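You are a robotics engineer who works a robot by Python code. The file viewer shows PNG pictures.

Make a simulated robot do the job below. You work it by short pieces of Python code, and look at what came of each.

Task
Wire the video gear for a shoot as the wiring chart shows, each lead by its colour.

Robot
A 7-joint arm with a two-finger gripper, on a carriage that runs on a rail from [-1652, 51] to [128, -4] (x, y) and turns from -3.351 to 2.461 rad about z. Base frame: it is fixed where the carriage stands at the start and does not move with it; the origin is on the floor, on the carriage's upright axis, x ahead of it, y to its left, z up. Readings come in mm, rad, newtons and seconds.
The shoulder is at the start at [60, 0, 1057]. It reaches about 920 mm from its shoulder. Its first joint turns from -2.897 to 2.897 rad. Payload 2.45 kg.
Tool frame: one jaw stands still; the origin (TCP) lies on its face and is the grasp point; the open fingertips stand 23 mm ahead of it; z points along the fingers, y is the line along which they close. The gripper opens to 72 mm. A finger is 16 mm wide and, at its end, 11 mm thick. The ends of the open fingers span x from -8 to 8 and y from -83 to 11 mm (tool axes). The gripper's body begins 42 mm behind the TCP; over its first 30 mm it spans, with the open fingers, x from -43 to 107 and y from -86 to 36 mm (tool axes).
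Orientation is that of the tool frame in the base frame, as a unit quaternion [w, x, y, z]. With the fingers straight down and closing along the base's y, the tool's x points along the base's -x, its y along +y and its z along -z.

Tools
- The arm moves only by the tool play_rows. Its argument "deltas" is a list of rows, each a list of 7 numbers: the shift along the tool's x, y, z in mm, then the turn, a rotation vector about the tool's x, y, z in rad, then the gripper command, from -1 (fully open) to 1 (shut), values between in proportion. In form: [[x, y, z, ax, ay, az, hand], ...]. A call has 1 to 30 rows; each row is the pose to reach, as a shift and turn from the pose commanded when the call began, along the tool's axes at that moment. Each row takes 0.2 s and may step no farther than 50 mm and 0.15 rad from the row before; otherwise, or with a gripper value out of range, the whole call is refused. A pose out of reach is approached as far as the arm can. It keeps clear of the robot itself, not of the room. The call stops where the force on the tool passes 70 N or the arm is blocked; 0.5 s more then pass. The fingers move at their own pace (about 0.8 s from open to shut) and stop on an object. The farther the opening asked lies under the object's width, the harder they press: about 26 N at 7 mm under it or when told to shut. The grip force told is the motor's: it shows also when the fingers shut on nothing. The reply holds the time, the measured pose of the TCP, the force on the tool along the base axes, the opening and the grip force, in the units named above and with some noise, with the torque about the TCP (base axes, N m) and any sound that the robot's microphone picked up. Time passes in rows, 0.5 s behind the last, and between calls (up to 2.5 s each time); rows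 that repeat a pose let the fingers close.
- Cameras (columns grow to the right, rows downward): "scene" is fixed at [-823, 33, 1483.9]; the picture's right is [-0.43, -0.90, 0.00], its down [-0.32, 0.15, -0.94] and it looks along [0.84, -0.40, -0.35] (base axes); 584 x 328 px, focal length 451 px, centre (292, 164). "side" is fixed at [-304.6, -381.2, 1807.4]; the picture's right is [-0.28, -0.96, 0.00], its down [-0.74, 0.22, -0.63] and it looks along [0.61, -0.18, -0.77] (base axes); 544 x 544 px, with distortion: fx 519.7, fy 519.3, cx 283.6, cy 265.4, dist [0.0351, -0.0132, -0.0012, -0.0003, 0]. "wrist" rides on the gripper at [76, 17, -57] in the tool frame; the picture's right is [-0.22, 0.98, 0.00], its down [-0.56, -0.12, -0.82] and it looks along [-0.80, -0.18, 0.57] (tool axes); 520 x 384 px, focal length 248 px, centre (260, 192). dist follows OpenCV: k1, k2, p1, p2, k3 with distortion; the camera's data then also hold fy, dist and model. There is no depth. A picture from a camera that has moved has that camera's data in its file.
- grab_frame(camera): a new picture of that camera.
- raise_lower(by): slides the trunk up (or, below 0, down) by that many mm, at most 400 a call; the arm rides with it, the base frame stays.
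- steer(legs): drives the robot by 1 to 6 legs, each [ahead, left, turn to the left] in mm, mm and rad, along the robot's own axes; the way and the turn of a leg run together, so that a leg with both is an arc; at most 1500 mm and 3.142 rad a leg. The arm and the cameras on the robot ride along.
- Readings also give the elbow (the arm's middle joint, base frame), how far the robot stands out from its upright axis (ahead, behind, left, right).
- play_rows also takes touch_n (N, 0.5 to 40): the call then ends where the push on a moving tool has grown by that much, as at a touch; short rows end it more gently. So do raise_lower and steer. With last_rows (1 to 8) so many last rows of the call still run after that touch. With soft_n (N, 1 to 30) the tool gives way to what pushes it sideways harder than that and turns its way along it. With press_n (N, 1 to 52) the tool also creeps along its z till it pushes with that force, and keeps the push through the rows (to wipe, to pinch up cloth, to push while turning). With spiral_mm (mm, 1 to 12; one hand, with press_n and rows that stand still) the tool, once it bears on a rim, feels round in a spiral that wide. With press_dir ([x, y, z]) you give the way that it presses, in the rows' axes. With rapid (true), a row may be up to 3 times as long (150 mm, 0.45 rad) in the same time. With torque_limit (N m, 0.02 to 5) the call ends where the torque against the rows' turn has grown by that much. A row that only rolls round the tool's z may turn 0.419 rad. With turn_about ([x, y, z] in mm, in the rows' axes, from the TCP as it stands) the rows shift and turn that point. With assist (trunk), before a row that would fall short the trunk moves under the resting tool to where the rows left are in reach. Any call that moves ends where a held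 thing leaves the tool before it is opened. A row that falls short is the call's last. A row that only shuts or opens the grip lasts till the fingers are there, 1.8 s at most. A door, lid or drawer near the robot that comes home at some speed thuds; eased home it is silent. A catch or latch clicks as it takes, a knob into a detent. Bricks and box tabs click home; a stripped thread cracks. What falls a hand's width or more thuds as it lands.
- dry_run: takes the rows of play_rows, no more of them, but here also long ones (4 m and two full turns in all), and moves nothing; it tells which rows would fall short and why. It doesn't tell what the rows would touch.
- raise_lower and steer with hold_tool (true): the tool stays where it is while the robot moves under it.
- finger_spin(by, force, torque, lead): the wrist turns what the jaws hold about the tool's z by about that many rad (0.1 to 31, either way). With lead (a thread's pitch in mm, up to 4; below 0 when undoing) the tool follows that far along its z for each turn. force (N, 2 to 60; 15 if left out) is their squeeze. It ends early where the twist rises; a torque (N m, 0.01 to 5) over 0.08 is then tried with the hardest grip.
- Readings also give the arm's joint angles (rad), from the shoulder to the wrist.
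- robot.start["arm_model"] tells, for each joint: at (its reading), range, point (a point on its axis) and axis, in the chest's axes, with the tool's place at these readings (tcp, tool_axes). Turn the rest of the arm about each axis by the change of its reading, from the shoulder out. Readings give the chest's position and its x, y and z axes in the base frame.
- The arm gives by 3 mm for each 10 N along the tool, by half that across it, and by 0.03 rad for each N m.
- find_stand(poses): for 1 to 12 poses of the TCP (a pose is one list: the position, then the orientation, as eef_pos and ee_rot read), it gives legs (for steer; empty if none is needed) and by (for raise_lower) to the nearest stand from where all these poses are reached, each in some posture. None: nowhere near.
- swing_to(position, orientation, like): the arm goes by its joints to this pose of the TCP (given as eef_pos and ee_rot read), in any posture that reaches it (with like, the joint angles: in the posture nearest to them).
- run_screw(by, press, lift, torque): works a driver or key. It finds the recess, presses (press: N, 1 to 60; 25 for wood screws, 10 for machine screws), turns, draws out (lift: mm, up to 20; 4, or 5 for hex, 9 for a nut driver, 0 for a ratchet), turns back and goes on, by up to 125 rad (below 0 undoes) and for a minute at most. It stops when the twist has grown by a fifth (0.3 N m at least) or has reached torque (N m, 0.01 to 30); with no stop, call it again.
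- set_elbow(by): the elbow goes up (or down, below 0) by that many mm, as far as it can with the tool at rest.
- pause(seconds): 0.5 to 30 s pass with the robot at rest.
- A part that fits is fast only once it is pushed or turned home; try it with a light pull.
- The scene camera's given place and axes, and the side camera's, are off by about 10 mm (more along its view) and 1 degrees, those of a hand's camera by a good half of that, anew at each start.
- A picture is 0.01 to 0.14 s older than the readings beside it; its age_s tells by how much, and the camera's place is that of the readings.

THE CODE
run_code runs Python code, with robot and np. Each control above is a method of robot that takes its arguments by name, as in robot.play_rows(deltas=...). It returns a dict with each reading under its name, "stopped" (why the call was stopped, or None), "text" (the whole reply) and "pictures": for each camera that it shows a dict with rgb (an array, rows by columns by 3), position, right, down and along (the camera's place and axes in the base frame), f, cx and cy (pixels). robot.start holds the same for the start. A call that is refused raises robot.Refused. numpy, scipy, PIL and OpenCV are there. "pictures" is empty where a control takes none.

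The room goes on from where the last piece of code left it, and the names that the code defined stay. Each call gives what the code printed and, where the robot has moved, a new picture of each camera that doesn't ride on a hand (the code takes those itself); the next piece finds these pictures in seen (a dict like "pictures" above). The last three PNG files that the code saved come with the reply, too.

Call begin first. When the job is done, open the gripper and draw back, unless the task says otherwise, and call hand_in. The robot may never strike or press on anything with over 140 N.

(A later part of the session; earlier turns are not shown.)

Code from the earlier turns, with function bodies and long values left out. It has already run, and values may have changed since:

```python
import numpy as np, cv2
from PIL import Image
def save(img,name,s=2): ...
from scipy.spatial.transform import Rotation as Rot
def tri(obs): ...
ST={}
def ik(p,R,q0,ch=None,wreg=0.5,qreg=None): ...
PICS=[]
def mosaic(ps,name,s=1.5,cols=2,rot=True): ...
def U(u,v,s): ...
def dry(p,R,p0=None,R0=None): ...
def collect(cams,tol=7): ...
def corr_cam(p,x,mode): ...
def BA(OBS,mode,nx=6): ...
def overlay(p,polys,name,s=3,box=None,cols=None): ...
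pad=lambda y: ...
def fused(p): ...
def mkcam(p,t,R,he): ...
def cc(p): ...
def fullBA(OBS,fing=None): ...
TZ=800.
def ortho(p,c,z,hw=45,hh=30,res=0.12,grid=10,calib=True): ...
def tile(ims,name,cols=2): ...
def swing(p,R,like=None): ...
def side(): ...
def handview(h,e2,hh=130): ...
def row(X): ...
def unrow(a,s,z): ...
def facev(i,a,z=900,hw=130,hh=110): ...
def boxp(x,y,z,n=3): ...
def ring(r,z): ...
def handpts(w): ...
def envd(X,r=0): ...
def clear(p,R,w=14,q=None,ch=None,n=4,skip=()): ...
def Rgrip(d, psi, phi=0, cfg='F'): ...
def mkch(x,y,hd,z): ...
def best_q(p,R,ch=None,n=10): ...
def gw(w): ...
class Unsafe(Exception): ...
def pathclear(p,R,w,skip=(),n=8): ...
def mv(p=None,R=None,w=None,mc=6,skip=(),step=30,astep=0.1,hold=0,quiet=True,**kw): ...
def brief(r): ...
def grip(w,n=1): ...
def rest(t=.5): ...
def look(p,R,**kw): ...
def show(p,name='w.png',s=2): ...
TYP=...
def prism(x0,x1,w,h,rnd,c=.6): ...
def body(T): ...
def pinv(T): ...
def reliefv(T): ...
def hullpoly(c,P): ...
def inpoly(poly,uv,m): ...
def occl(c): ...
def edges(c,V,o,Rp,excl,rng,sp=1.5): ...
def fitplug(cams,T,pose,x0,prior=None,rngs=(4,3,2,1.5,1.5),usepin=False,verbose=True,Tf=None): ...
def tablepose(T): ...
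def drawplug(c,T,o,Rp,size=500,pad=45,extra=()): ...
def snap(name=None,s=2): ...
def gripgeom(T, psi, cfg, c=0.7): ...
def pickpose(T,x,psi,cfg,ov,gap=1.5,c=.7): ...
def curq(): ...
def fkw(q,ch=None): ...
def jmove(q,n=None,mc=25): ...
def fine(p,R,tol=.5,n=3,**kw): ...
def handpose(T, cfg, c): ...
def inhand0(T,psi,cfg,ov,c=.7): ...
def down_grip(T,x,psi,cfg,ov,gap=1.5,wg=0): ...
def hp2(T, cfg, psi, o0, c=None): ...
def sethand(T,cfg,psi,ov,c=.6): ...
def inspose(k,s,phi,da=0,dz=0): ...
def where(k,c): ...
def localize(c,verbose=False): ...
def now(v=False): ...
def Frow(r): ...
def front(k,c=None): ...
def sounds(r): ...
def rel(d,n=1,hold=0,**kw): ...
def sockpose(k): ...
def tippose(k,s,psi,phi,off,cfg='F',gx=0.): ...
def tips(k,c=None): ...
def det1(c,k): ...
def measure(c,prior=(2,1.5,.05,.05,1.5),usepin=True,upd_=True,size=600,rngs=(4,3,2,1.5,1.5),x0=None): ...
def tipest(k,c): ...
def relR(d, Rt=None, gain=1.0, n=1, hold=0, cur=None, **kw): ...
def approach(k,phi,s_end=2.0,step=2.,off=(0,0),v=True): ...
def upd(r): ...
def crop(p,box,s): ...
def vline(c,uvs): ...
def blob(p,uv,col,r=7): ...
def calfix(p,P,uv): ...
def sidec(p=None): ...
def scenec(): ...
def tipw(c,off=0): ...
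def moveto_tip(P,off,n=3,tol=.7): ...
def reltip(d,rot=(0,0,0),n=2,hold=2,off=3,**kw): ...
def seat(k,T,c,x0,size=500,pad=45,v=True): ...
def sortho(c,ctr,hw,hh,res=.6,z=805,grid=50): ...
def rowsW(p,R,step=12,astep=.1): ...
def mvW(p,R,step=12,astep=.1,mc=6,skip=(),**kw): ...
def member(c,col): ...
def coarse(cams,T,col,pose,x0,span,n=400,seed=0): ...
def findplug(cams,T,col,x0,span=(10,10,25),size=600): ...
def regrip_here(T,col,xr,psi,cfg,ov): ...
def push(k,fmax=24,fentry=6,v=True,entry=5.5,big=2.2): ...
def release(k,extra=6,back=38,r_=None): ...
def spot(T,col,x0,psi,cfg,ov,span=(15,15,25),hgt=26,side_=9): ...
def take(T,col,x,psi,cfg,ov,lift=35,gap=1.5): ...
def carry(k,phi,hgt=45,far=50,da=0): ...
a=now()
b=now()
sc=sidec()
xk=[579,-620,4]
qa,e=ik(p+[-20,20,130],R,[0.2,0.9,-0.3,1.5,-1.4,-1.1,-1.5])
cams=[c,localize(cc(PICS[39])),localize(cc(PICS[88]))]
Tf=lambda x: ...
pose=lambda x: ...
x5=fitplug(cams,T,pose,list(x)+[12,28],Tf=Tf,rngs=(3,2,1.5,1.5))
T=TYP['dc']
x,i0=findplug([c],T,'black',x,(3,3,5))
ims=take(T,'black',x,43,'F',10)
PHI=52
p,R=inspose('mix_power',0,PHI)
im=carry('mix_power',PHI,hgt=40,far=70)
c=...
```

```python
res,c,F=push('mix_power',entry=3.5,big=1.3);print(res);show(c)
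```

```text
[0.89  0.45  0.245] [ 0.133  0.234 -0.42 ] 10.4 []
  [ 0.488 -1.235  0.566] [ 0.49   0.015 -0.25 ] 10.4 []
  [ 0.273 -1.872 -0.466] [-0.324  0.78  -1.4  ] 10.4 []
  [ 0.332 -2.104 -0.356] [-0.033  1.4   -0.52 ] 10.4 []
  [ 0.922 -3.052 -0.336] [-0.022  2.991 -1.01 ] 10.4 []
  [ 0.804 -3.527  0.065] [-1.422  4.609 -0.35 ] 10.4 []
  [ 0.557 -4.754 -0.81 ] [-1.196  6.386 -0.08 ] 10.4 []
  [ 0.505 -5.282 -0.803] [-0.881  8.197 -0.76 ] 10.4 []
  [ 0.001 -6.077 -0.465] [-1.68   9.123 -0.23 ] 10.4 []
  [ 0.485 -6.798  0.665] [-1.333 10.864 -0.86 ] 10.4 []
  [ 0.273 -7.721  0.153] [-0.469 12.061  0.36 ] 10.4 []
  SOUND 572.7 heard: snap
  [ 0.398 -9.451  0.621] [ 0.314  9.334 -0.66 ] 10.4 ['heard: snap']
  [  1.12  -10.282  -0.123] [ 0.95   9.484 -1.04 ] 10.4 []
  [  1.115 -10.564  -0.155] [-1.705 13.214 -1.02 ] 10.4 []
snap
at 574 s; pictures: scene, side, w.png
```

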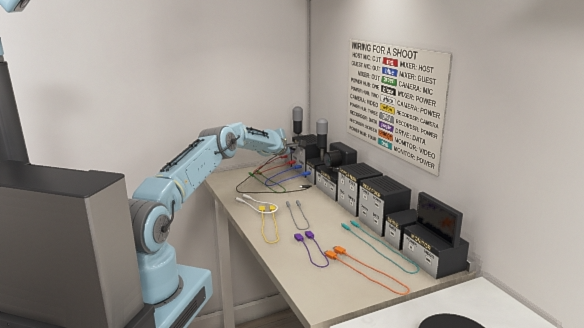

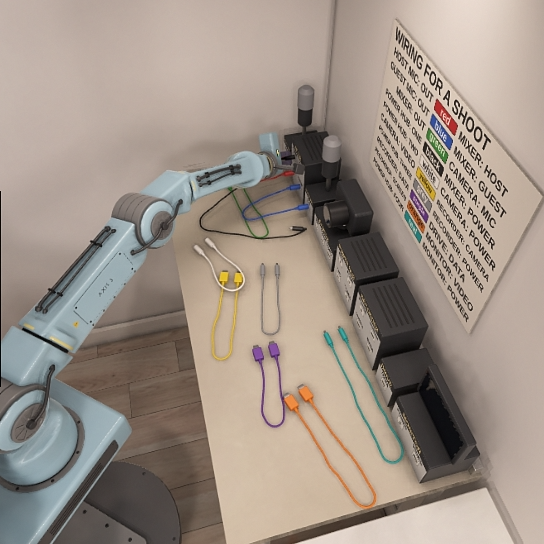

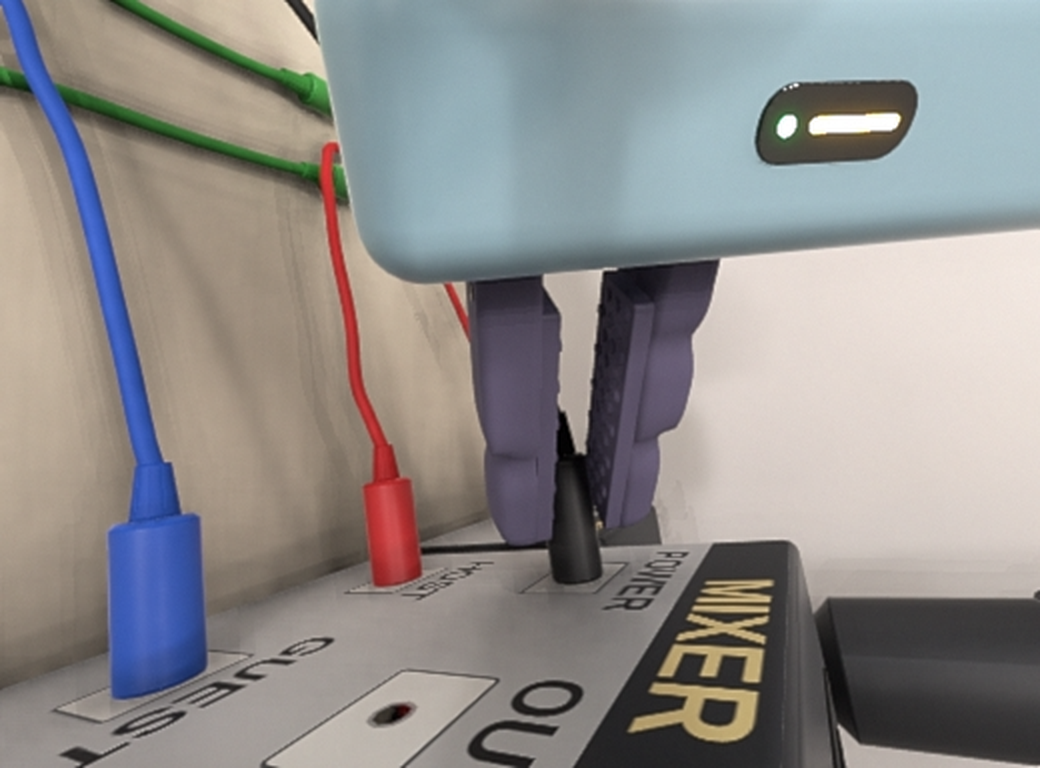

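```python
c=release('mix_power');mv(ST['p']+[-30,60,50],step=15)
R=Rgrip([np.cos(-.5),np.sin(-.5),0],43,10,'F');mvW(np.array([730,-540,950.]),R,step=25);rest();a=now();print(curq())
mvW(np.array([640,-540,950.]),R,step=25);rest();b=now()
tile([ortho(a,(720,-560),805,170,150,.4,20),ortho(b,(660,-560),805,170,150,.4,20)],'a.png')
```

```text
[-0.007  0.883 -0.08   1.286 -1.874 -0.499 -1.026]
at 585 s; pictures: scene, side, a.png
```

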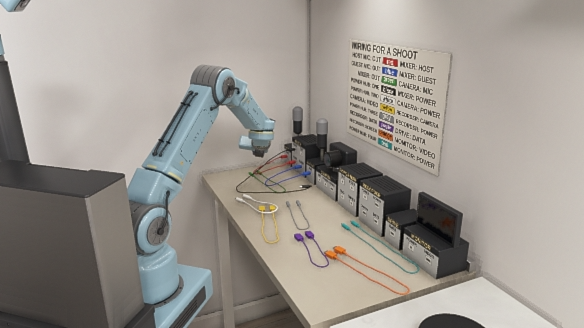

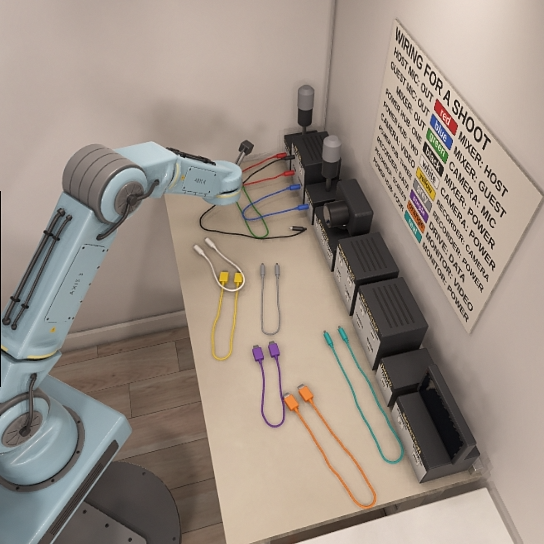

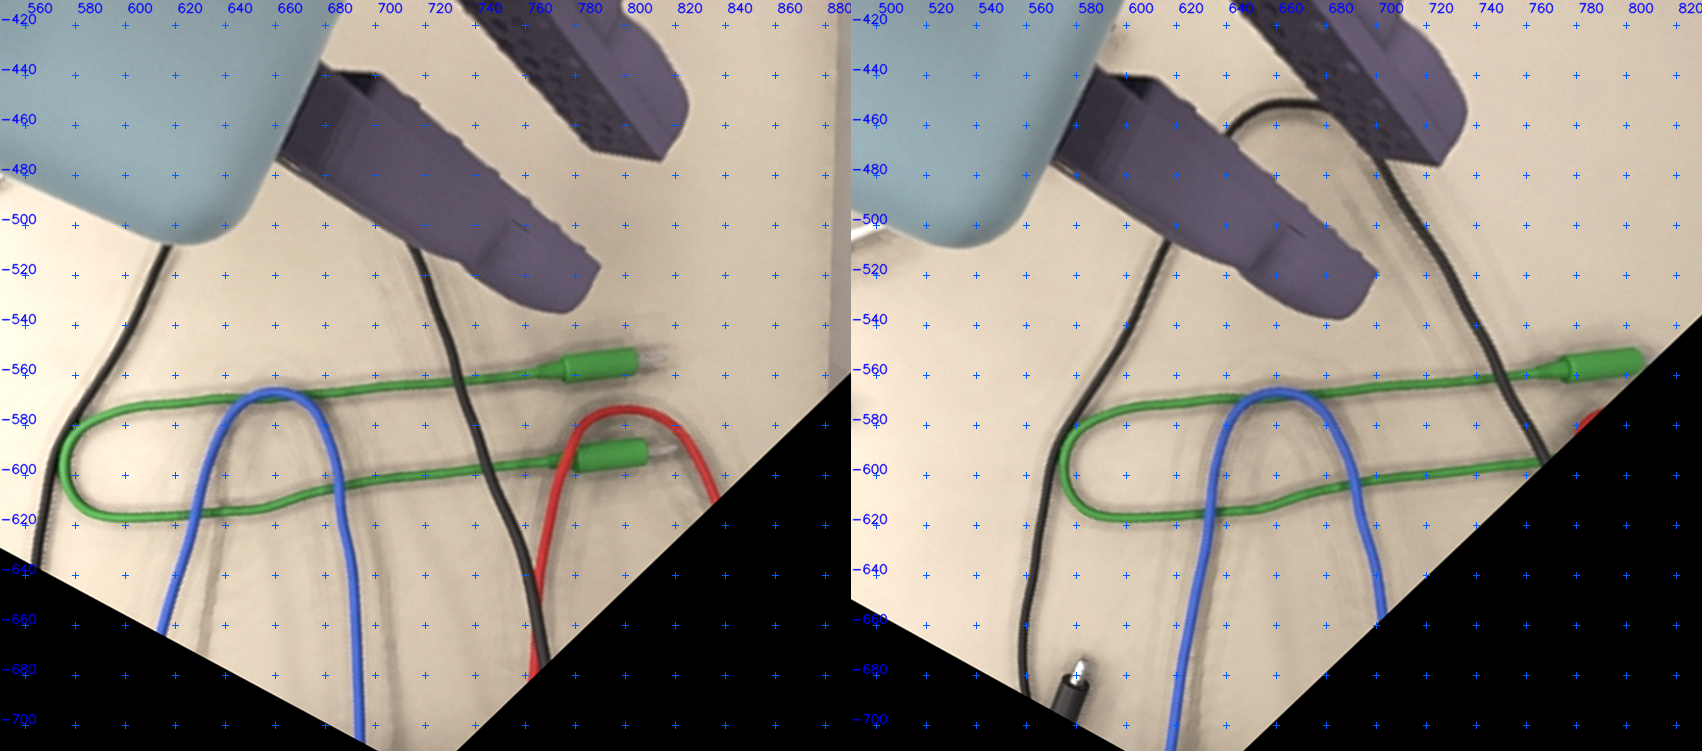

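```python
T=TYP['mini'];T.update(w=11.,h=11.,L=28.,pin=14.)
xg=[804,-554,6];p,R=pickpose(T,xg,43,'F',9);mvW(p+[-5,0,90],R,step=20);print(curq())
x,i0,c=spot(T,'green',xg,43,'F',9,(6,6,10),hgt=34);show(c)
cams=[c,a]
Tf=lambda x:dict(T,w=x[3],h=x[3],L=x[4]);pose=lambda x:(np.array([x[0],x[1],TZ+x[3]/2]),Rot.from_euler('z',x[2],degrees=True).as_matrix())
x5=fitplug(cams,T,pose,list(x)+[11,28],Tf=Tf,rngs=(3,2,1.5,1.5))
tile([drawplug(k,Tf(x5),*pose(x5),pad=28) for k in cams],'a.png',2)
```

```text
[ 0.094  1.178  0.012  0.756 -1.99  -1.026 -1.159]
coarse [ 807.266 -553.178    9.054] 0.85
fit [ 808.727 -553.053    7.076] n 65 med px 0.16
fit [ 808.593 -553.231    7.243   11.455   27.552] n 110 med px 0.11
at 589 s; pictures: scene, side, w.png, a.png
```

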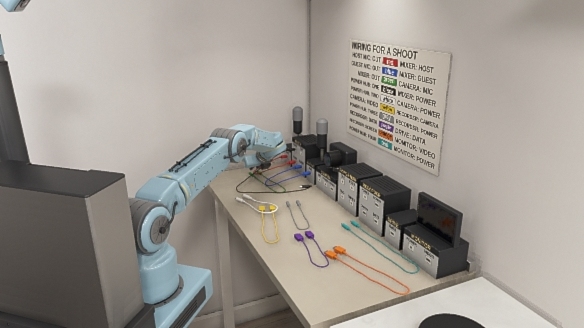

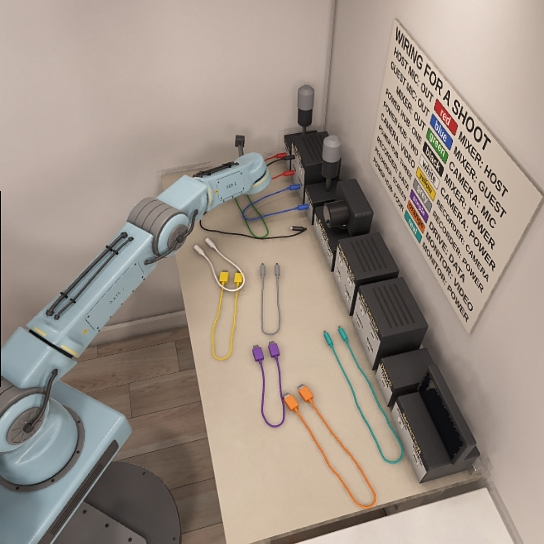

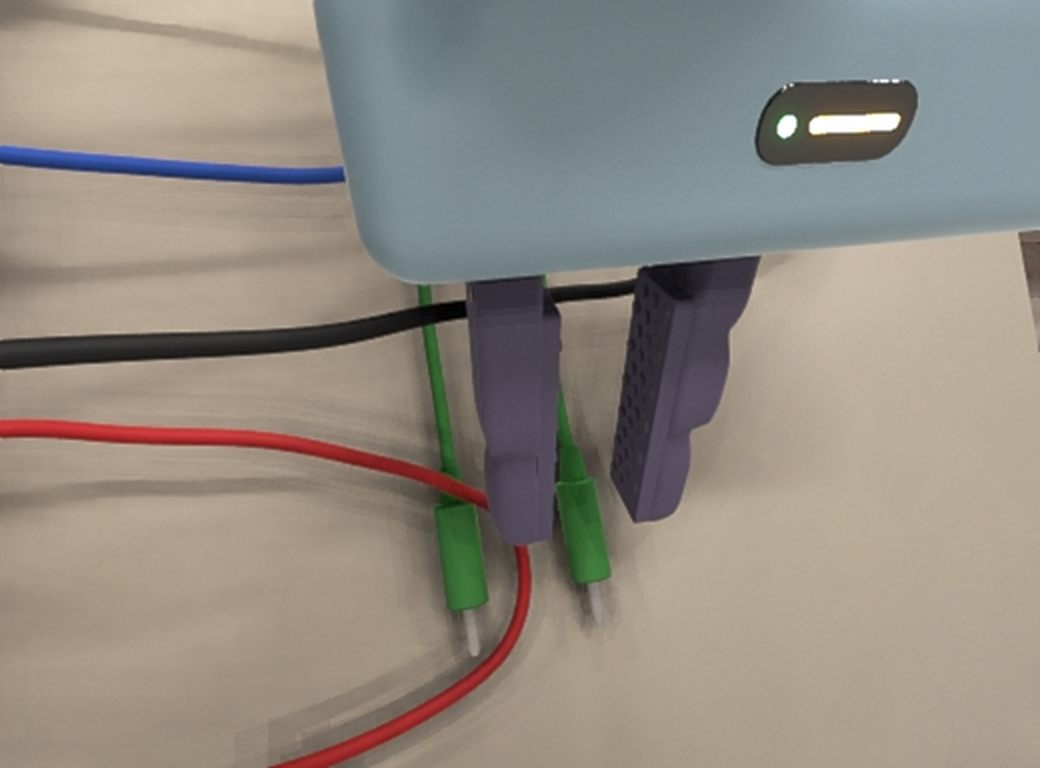

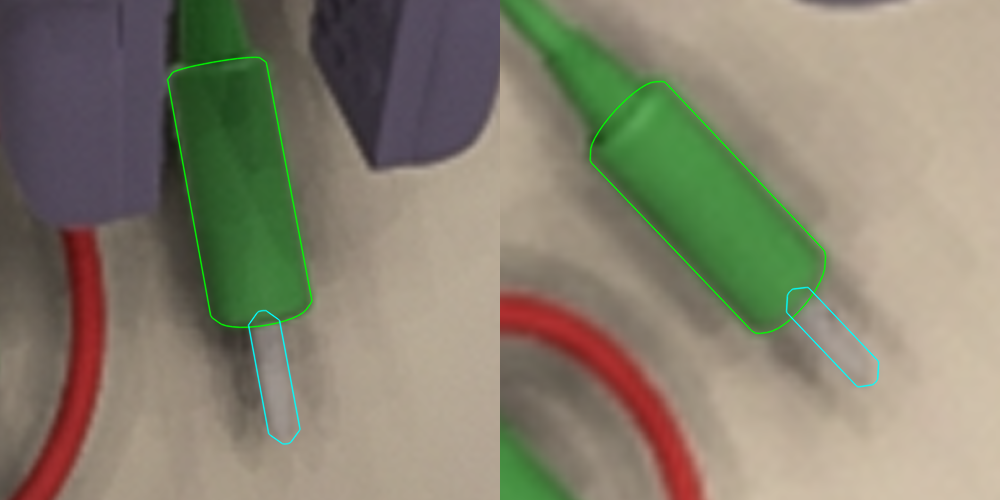

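```python
T.update(w=11.5,h=11.5)
x,i0=findplug([c],T,'green',x,(3,3,5))
ims=take(T,'green',x,43,'F',9,lift=20);tile([i0]+ims,'a.png',3);vs=[]
if ims:
  for p in ([800,-490,860],[805,-400,900],[790,-370,1020]):
    r=mv(p,step=12,touch_n=2.5);vs.append(crop(scenec(),(180,90,360,240),4))
    if r['stopped']: break
tile(vs,'b.png')
```

```text
coarse [ 807.163 -552.873   11.604] 0.79
fit [ 808.586 -553.231    7.521] n 64 med px 0.09
t=593.7 p=[774.9, -564.4, 821.0] F=[-0.2, 0.0, 0.4] M=[-0.03, 0.03, -0.01] w=17.8 gf=0.1 stopped in row 10: the force on the tool changed by as much as was asked; the commanded pose now lies on the row's line, as far along as the tool got
touch [ 0.269  1.612 -1.602] True [-0.2, 0.0, 0.4]
t=594.8 p=[774.9, -564.2, 821.1] F=[1.2, -0.1, -0.4] M=[-0.01, 0.0, 0.01] w=10.3 gf=26.1 mean force: [0.02, -0.13, 0.36]
fit [ 0.248 -0.187  0.001  0.     0.613] n 95 med px 0.16
fit [ 0.256 -0.224  0.002 -0.     0.429] n 95 med px 0.09
free: fit [ 0.047 -0.383  0.577 -1.127  0.231] n 96 med px 0.08
at 610 s; pictures: scene, side, a.png, b.png
```

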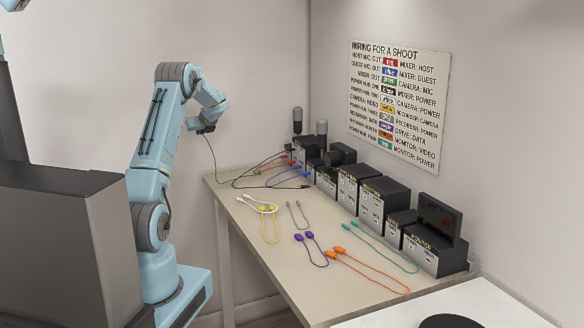

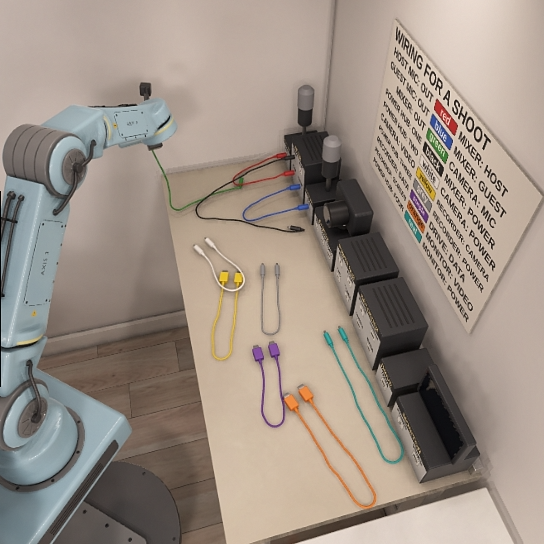

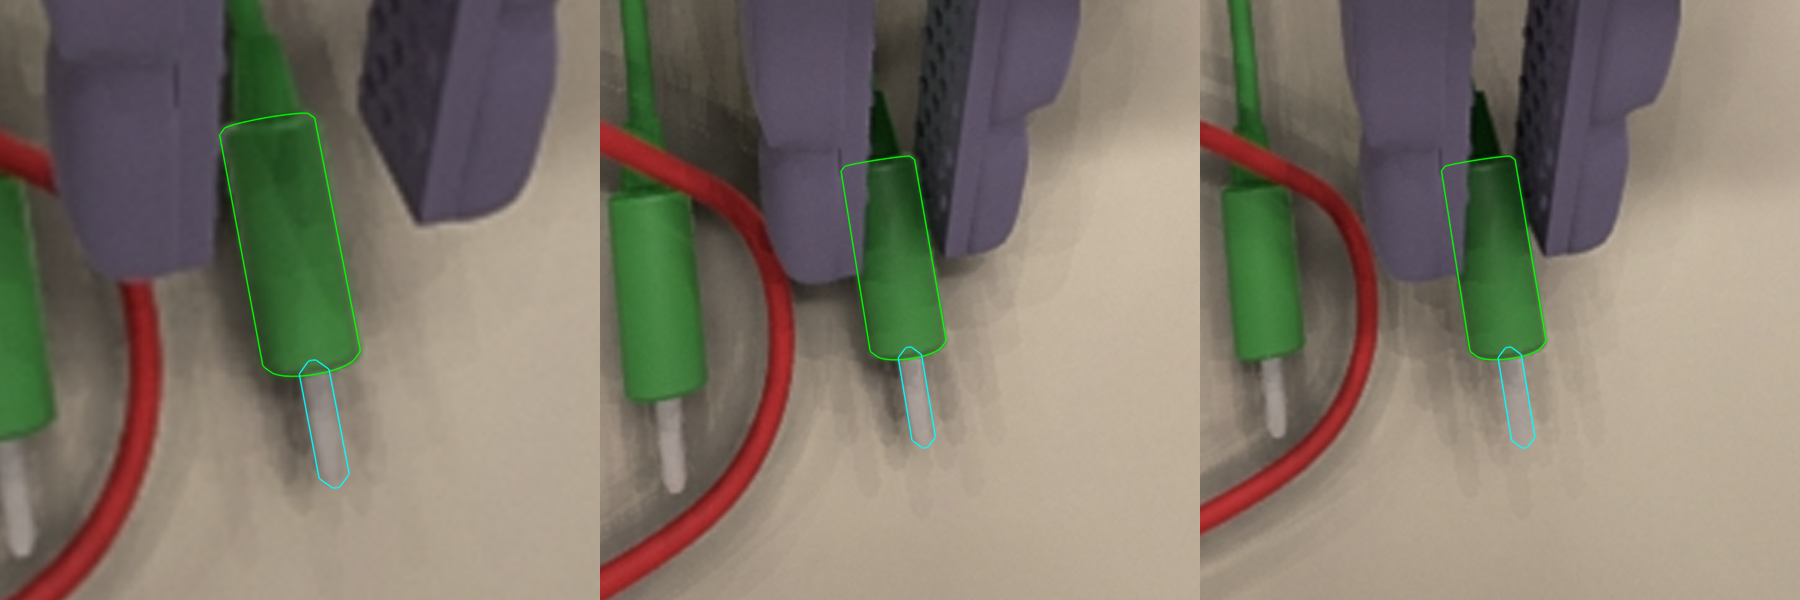

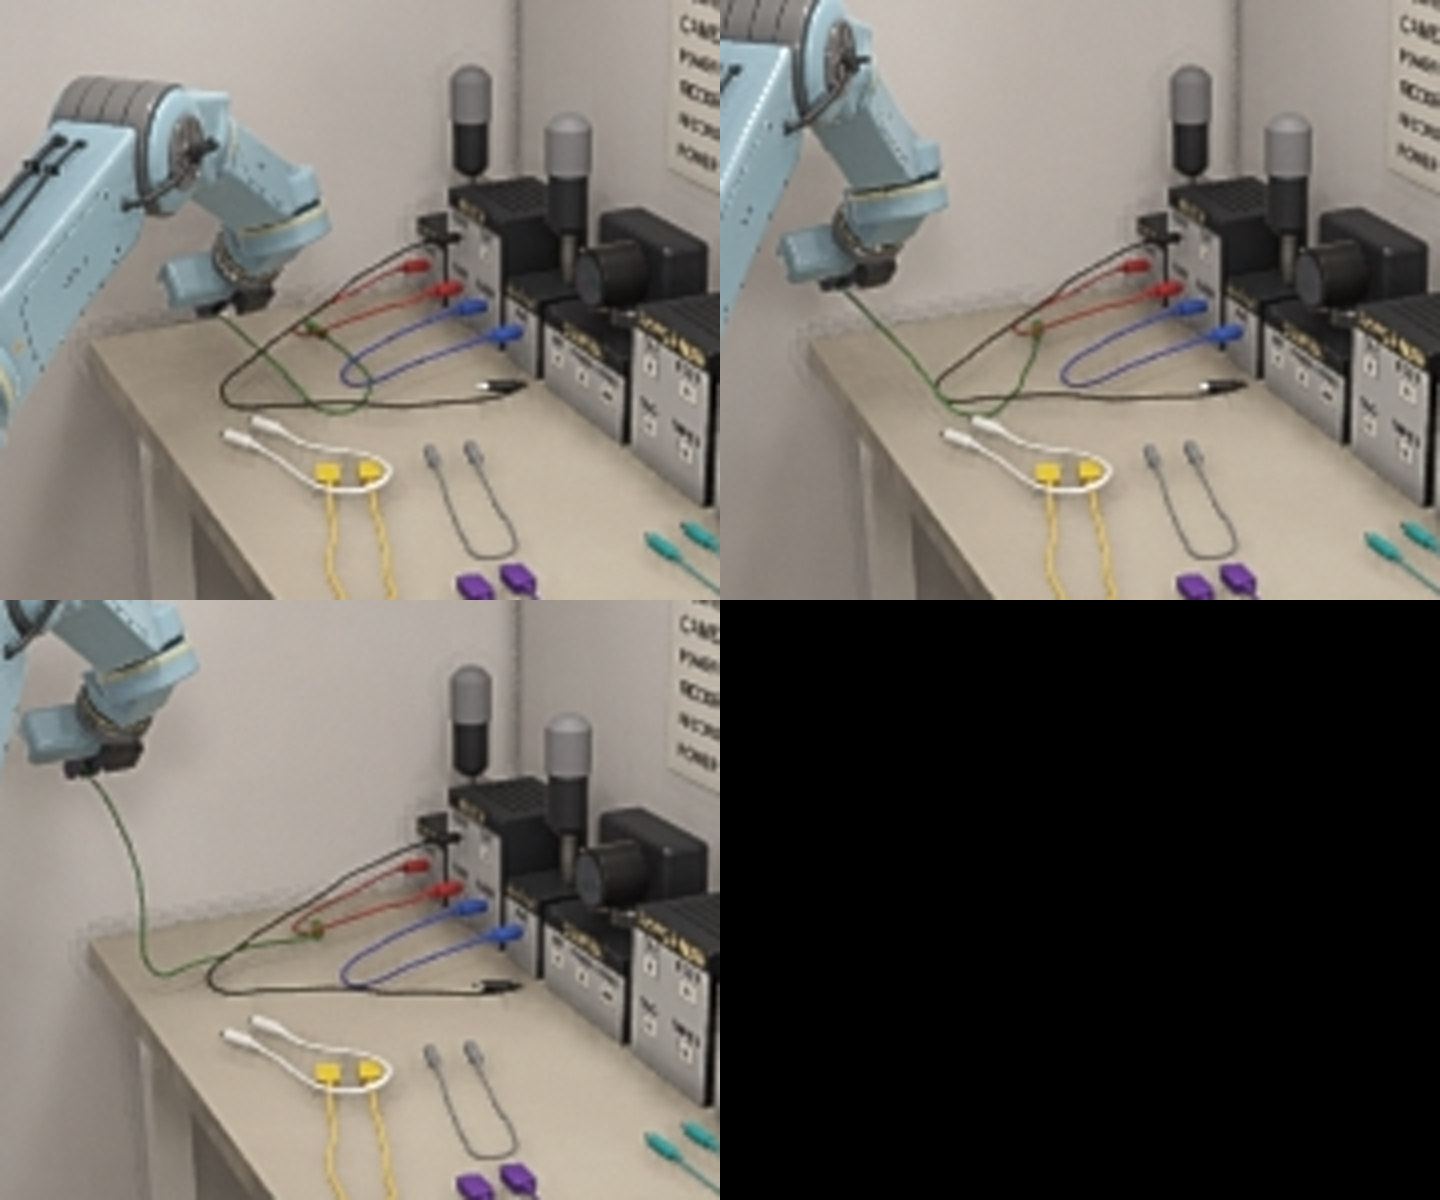

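```python
vs=[]
for p in ([810,-340,1100],[810,-340,1180],[790,-350,1260],[760,-380,1330]):
    if not dry(p,ST['R']): break
    r=mv(p,step=12,touch_n=2.5);vs.append(crop(scenec(),(170,20,360,220),3))
    if r['stopped']: break
tile(vs,'b.png');print(curq())
```

```text
DRY [ 760 -380 1330] would fall short: row 1 (row 1: the arm is stretched; short by 11.0 mm and 0.0 rad; the last pose is in reach with the trunk moved by 50.0 mm; with assist the robot looks for a place from which the rows are in reach)
[-0.248  0.637 -0.164  0.785 -2.079 -1.342 -0.476]
at 621 s; pictures: scene, side, b.png
```

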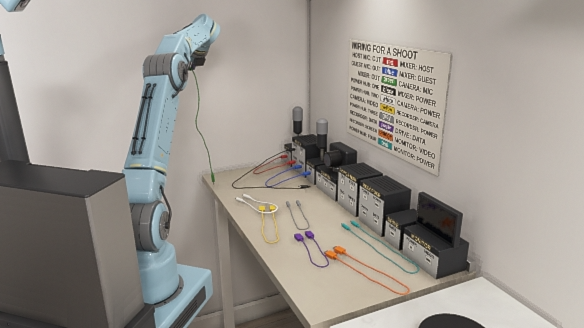

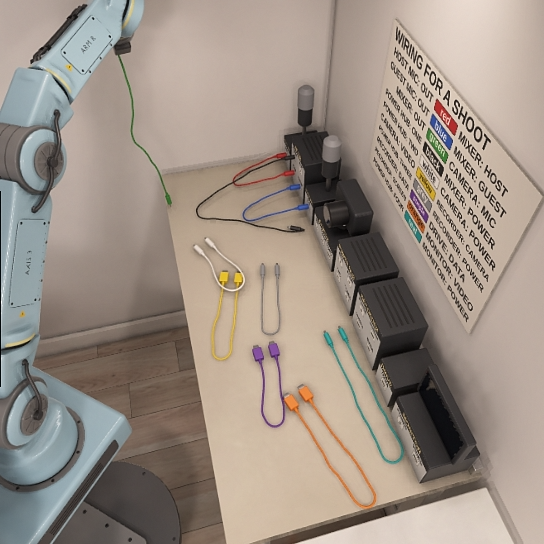

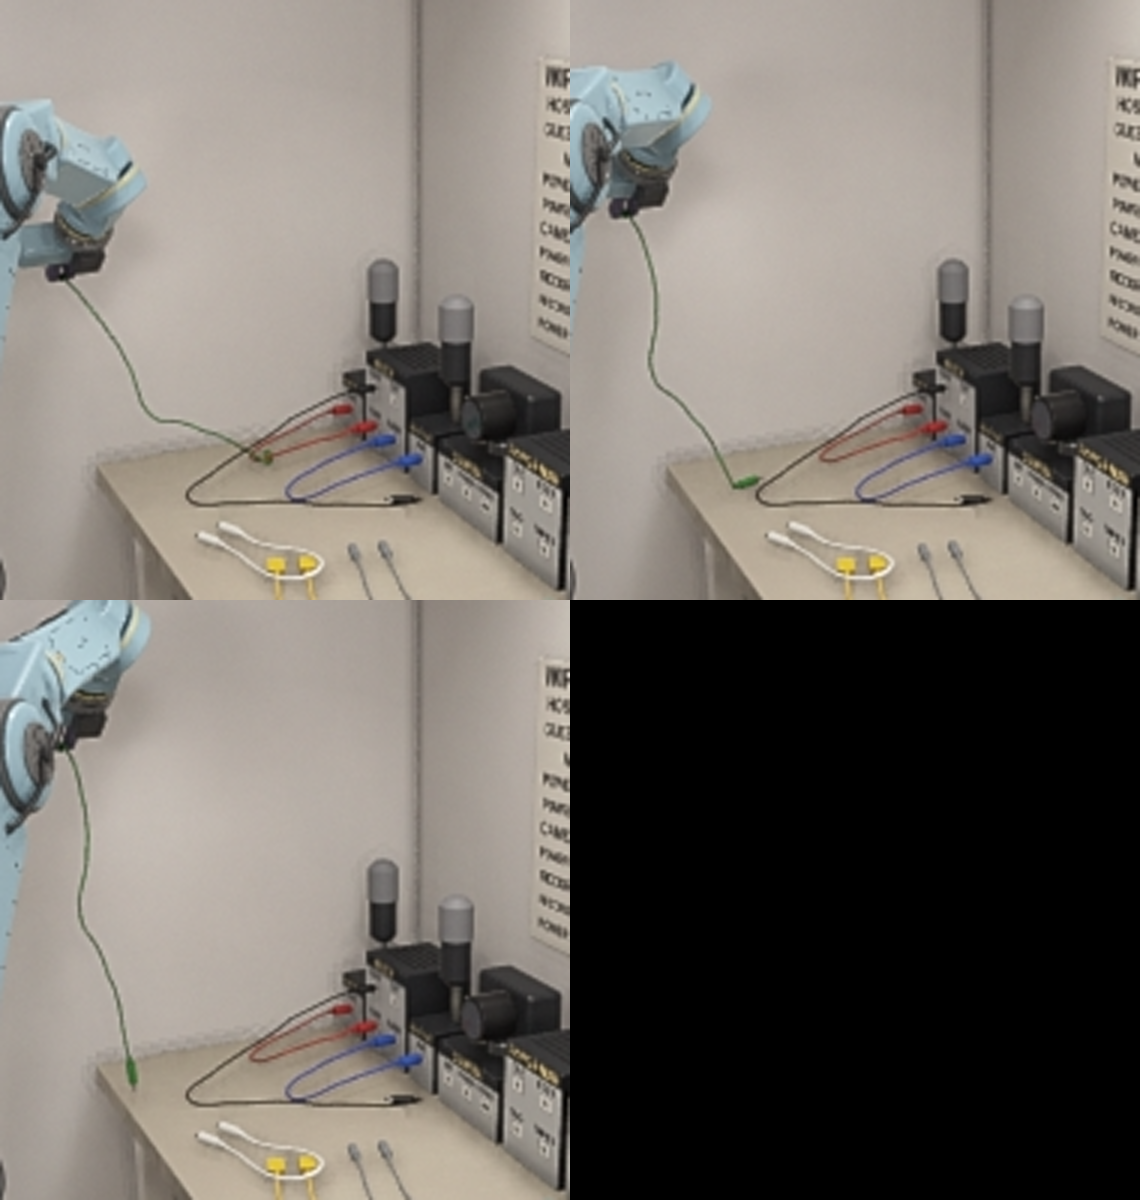

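```python
s=sidec();sc_=scenec();w=snap()
save(s['rgb'],'side.png',2);save(sc_['rgb'],'scene.png',2);show(w)
```

```text
at 624 s; pictures: side.png, scene.png, w.png
```

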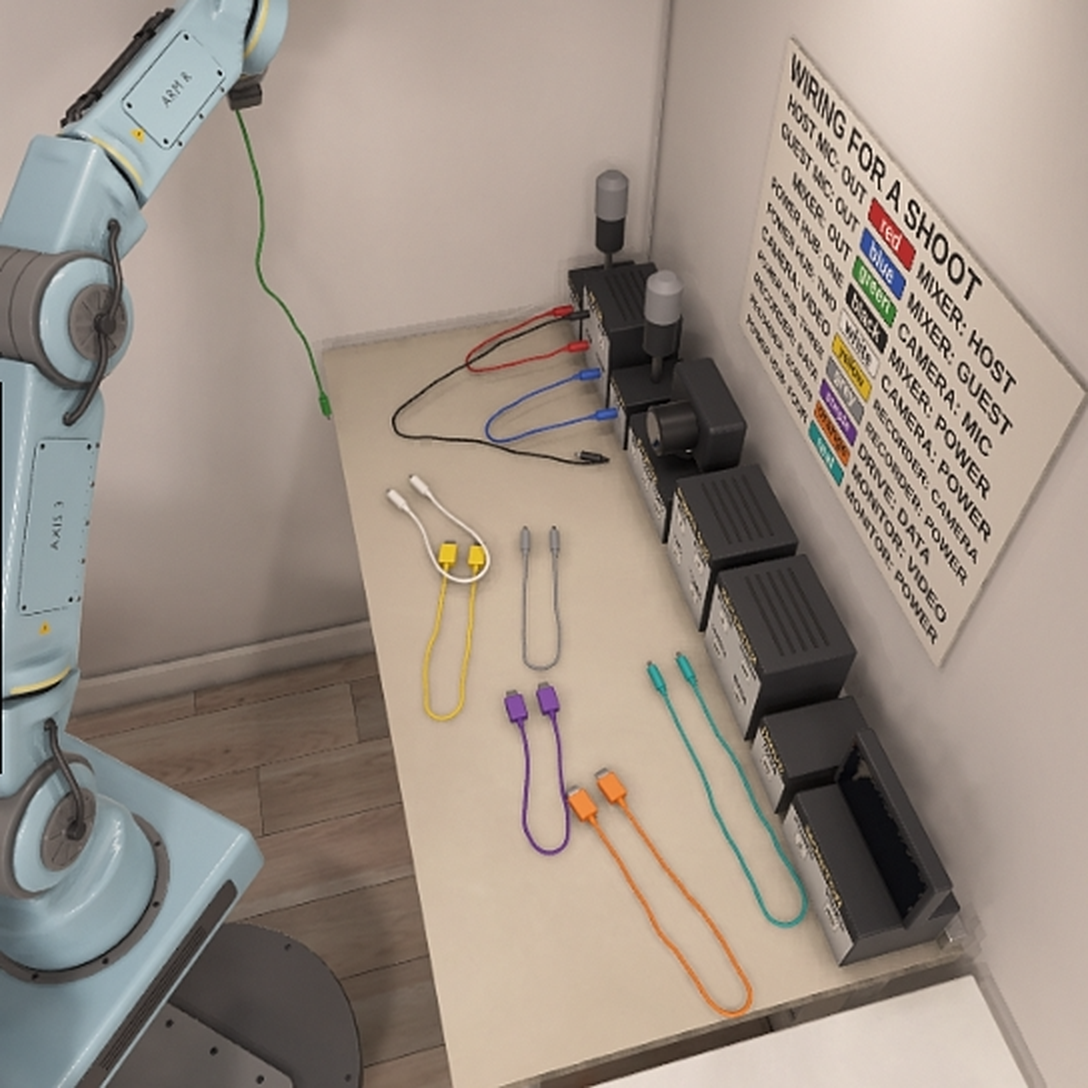

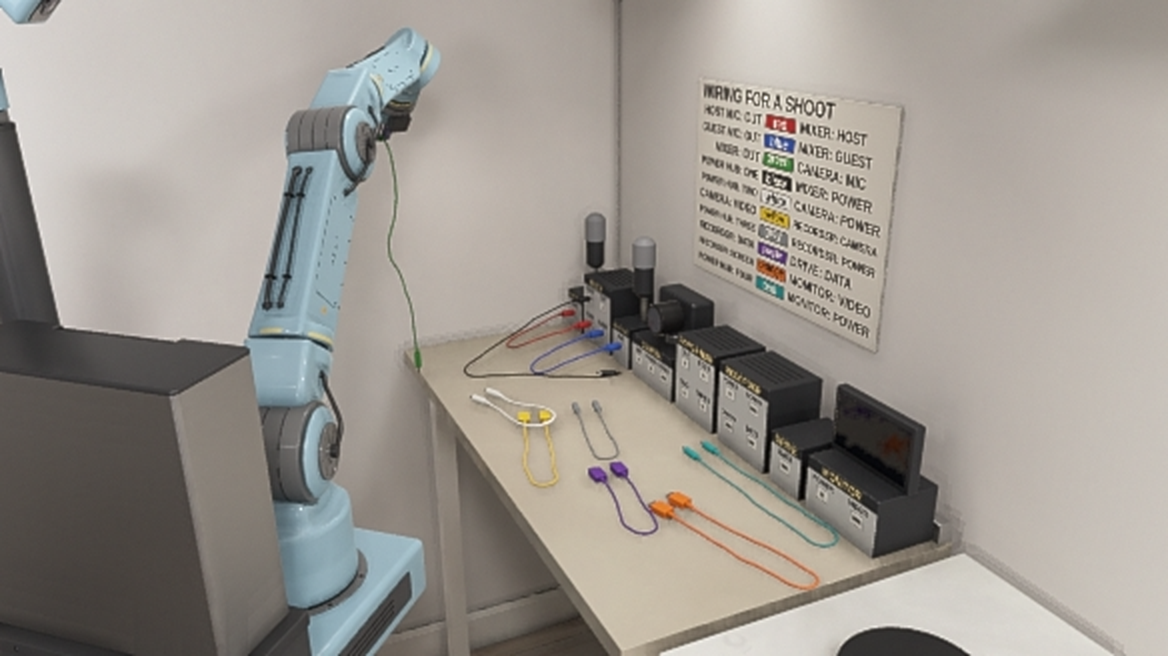

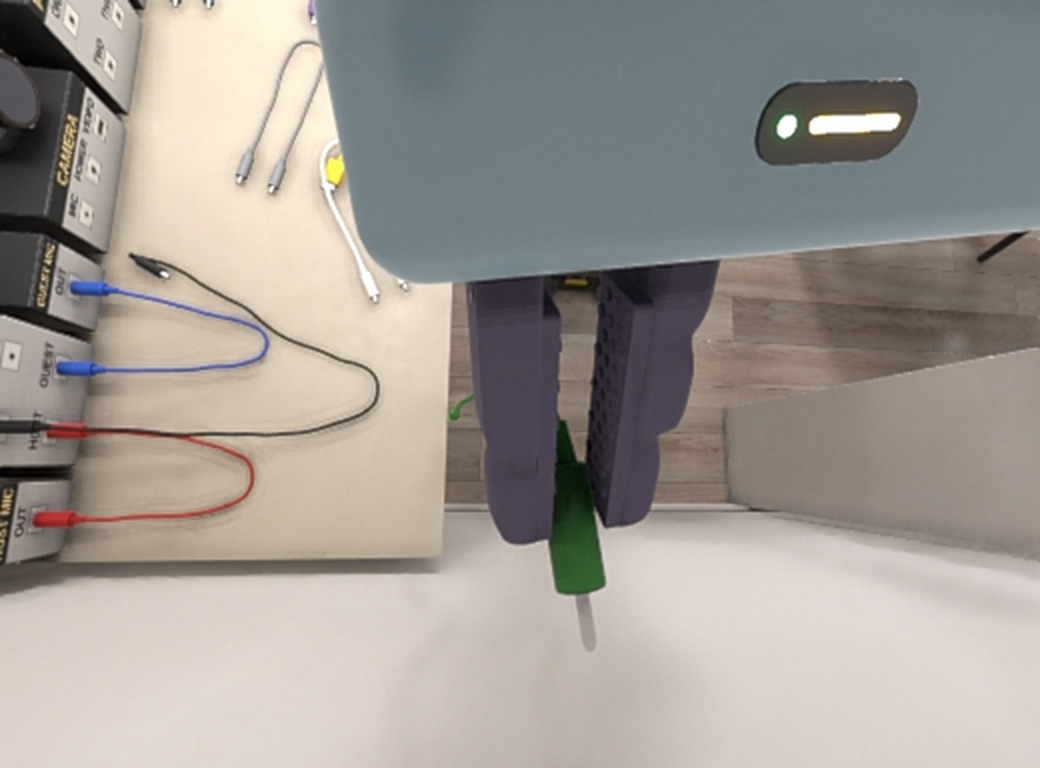

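```python
w=cc(w)
print(tri([(s,(162,202.5)),(sc_,(209,179)),(w,(291.5,177))]))
Image.fromarray(sortho(s,(560,-540),330,210,res=.6)).save('o.png')
print(ST['r']['text'])
```

```text
(array([ 743.612, -363.669,  836.451]), [0.2, 1.8, 1.8])
time_s: 621.0
eef_pos: [788.5, -349.8, 1261.1]
ee_rot: [-0.023, 0.915, 0.063, 0.397]
ft_force: [-0.1, -0.4, -0.3]
moment: [0.02, -0.01, -0.03]
gripper_width: 10.3
gripper_force: 26.0
joint angles: [-0.248, 0.637, -0.164, 0.785, -2.079, -1.342, -0.476]
elbow: [402.0, -184.9, 1297.4]
joints allow a turn about the tool's z of: [3.491, -2.618]
trunk travel left (down, up): [-477.0, 113.0]
robot x, y, heading: [120.1, -2.8, -0.766]
stands out: [757.0, 1560.0, 245.0, 1419.0]
chest position: [125.0, -4.4, 993.4]
chest axes: [[0.7229, -0.691, -0.0001], [0.691, 0.7229, 0.0], [0.0001, -0.0001, 1.0]]
at 624 s; pictures: o.png
```

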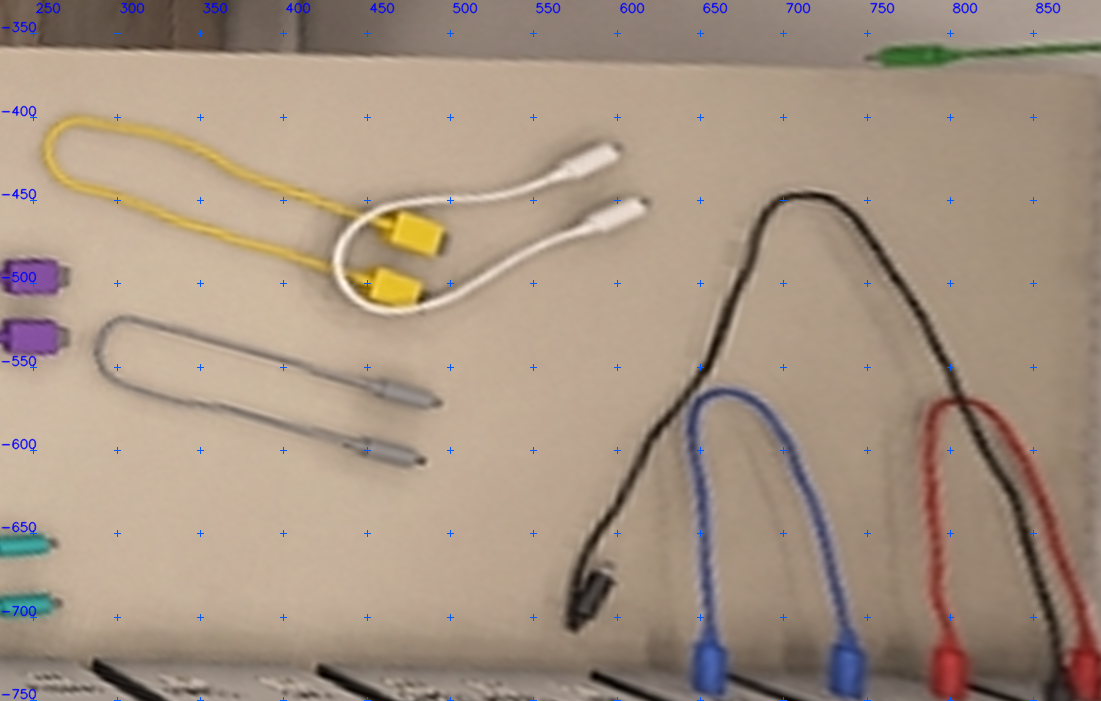

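```python
r=mvW(np.array([760,-345,1285]),ST['R'],step=10,touch_n=3.5);brief(r)
r=mvW(np.array([700,-390,1300]),ST['R'],step=12,touch_n=3.5);brief(r)
_,Rf=inspose('mix_out',30,45)
for pt in ([620,-470,1295],):
    rows,P=rowsW(np.array(pt),Rf,12,.08);print(len(rows),robot.dry_run(deltas=rows)['text'])
    q=curq()
    for a,b in P[3::4]:
        q,e=ik(a,b,q);print(np.round(a),q,round(e,1))
print(curq())
```

```text
t=625.9 p=[763.6, -346.4, 1283.9] F=[1.1, 0.4, -0.5] M=[0.02, -0.03, 0.01] w=10.3 gf=25.7
t=629.6 p=[697.7, -389.9, 1300.9] F=[0.2, 0.9, 0.1] M=[-0.01, 0.0, -0.01] w=10.3 gf=26.1
24 every row is in reach
[ 706. -403. 1308.] [-0.139  0.447 -0.181  1.012 -2.069 -1.195 -0.421] 0.0
[ 705. -420. 1314.] [-0.216  0.411 -0.278  1.101 -2.132 -0.961 -0.254] 0.0
[ 695. -438. 1316.] [-0.322  0.383 -0.41   1.183 -2.228 -0.76  -0.023] 0.0
[ 677. -454. 1313.] [-0.477  0.373 -0.613  1.258 -2.355 -0.616  0.29 ] 0.0
[ 651. -465. 1307.] [-0.682  0.396 -0.9    1.328 -2.465 -0.557  0.661] 0.0
[ 620. -470. 1295.] [-0.871  0.463 -1.201  1.395 -2.504 -0.587  1.026] 0.0
[-0.079  0.485 -0.099  0.923 -2.028 -1.449 -0.55 ]
at 630 s; pictures: scene, side
```

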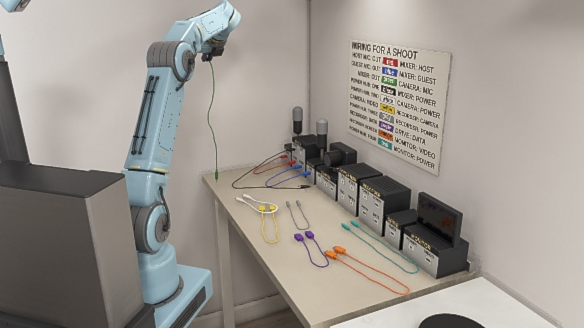

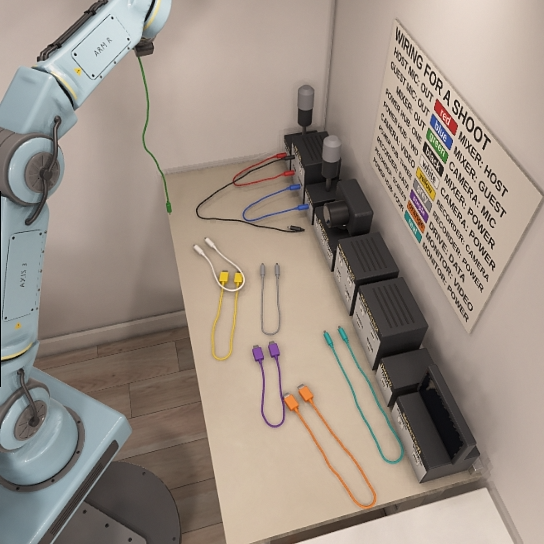

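```python
Rg=Rot.from_euler('z',32,degrees=True).as_matrix()@Rf
r=mvW(np.array([600,-540,1300]),Rg,step=10,astep=.07,touch_n=3.5);brief(r);print(curq())
rest(2.5)
s=sidec();sc_=scenec();w=now();save(s['rgb'],'side.png',2);save(sc_['rgb'],'scene.png',2);show(w)
```

```text
t=640.5 p=[597.8, -540.2, 1298.1] F=[-0.6, 1.3, 0.4] M=[0.06, 0.02, -0.01] w=10.3 gf=25.9
[-0.028  0.4   -0.374  1.21  -1.953 -0.901  0.206]
at 643 s; pictures: scene, side, side.png, scene.png, w.png
```

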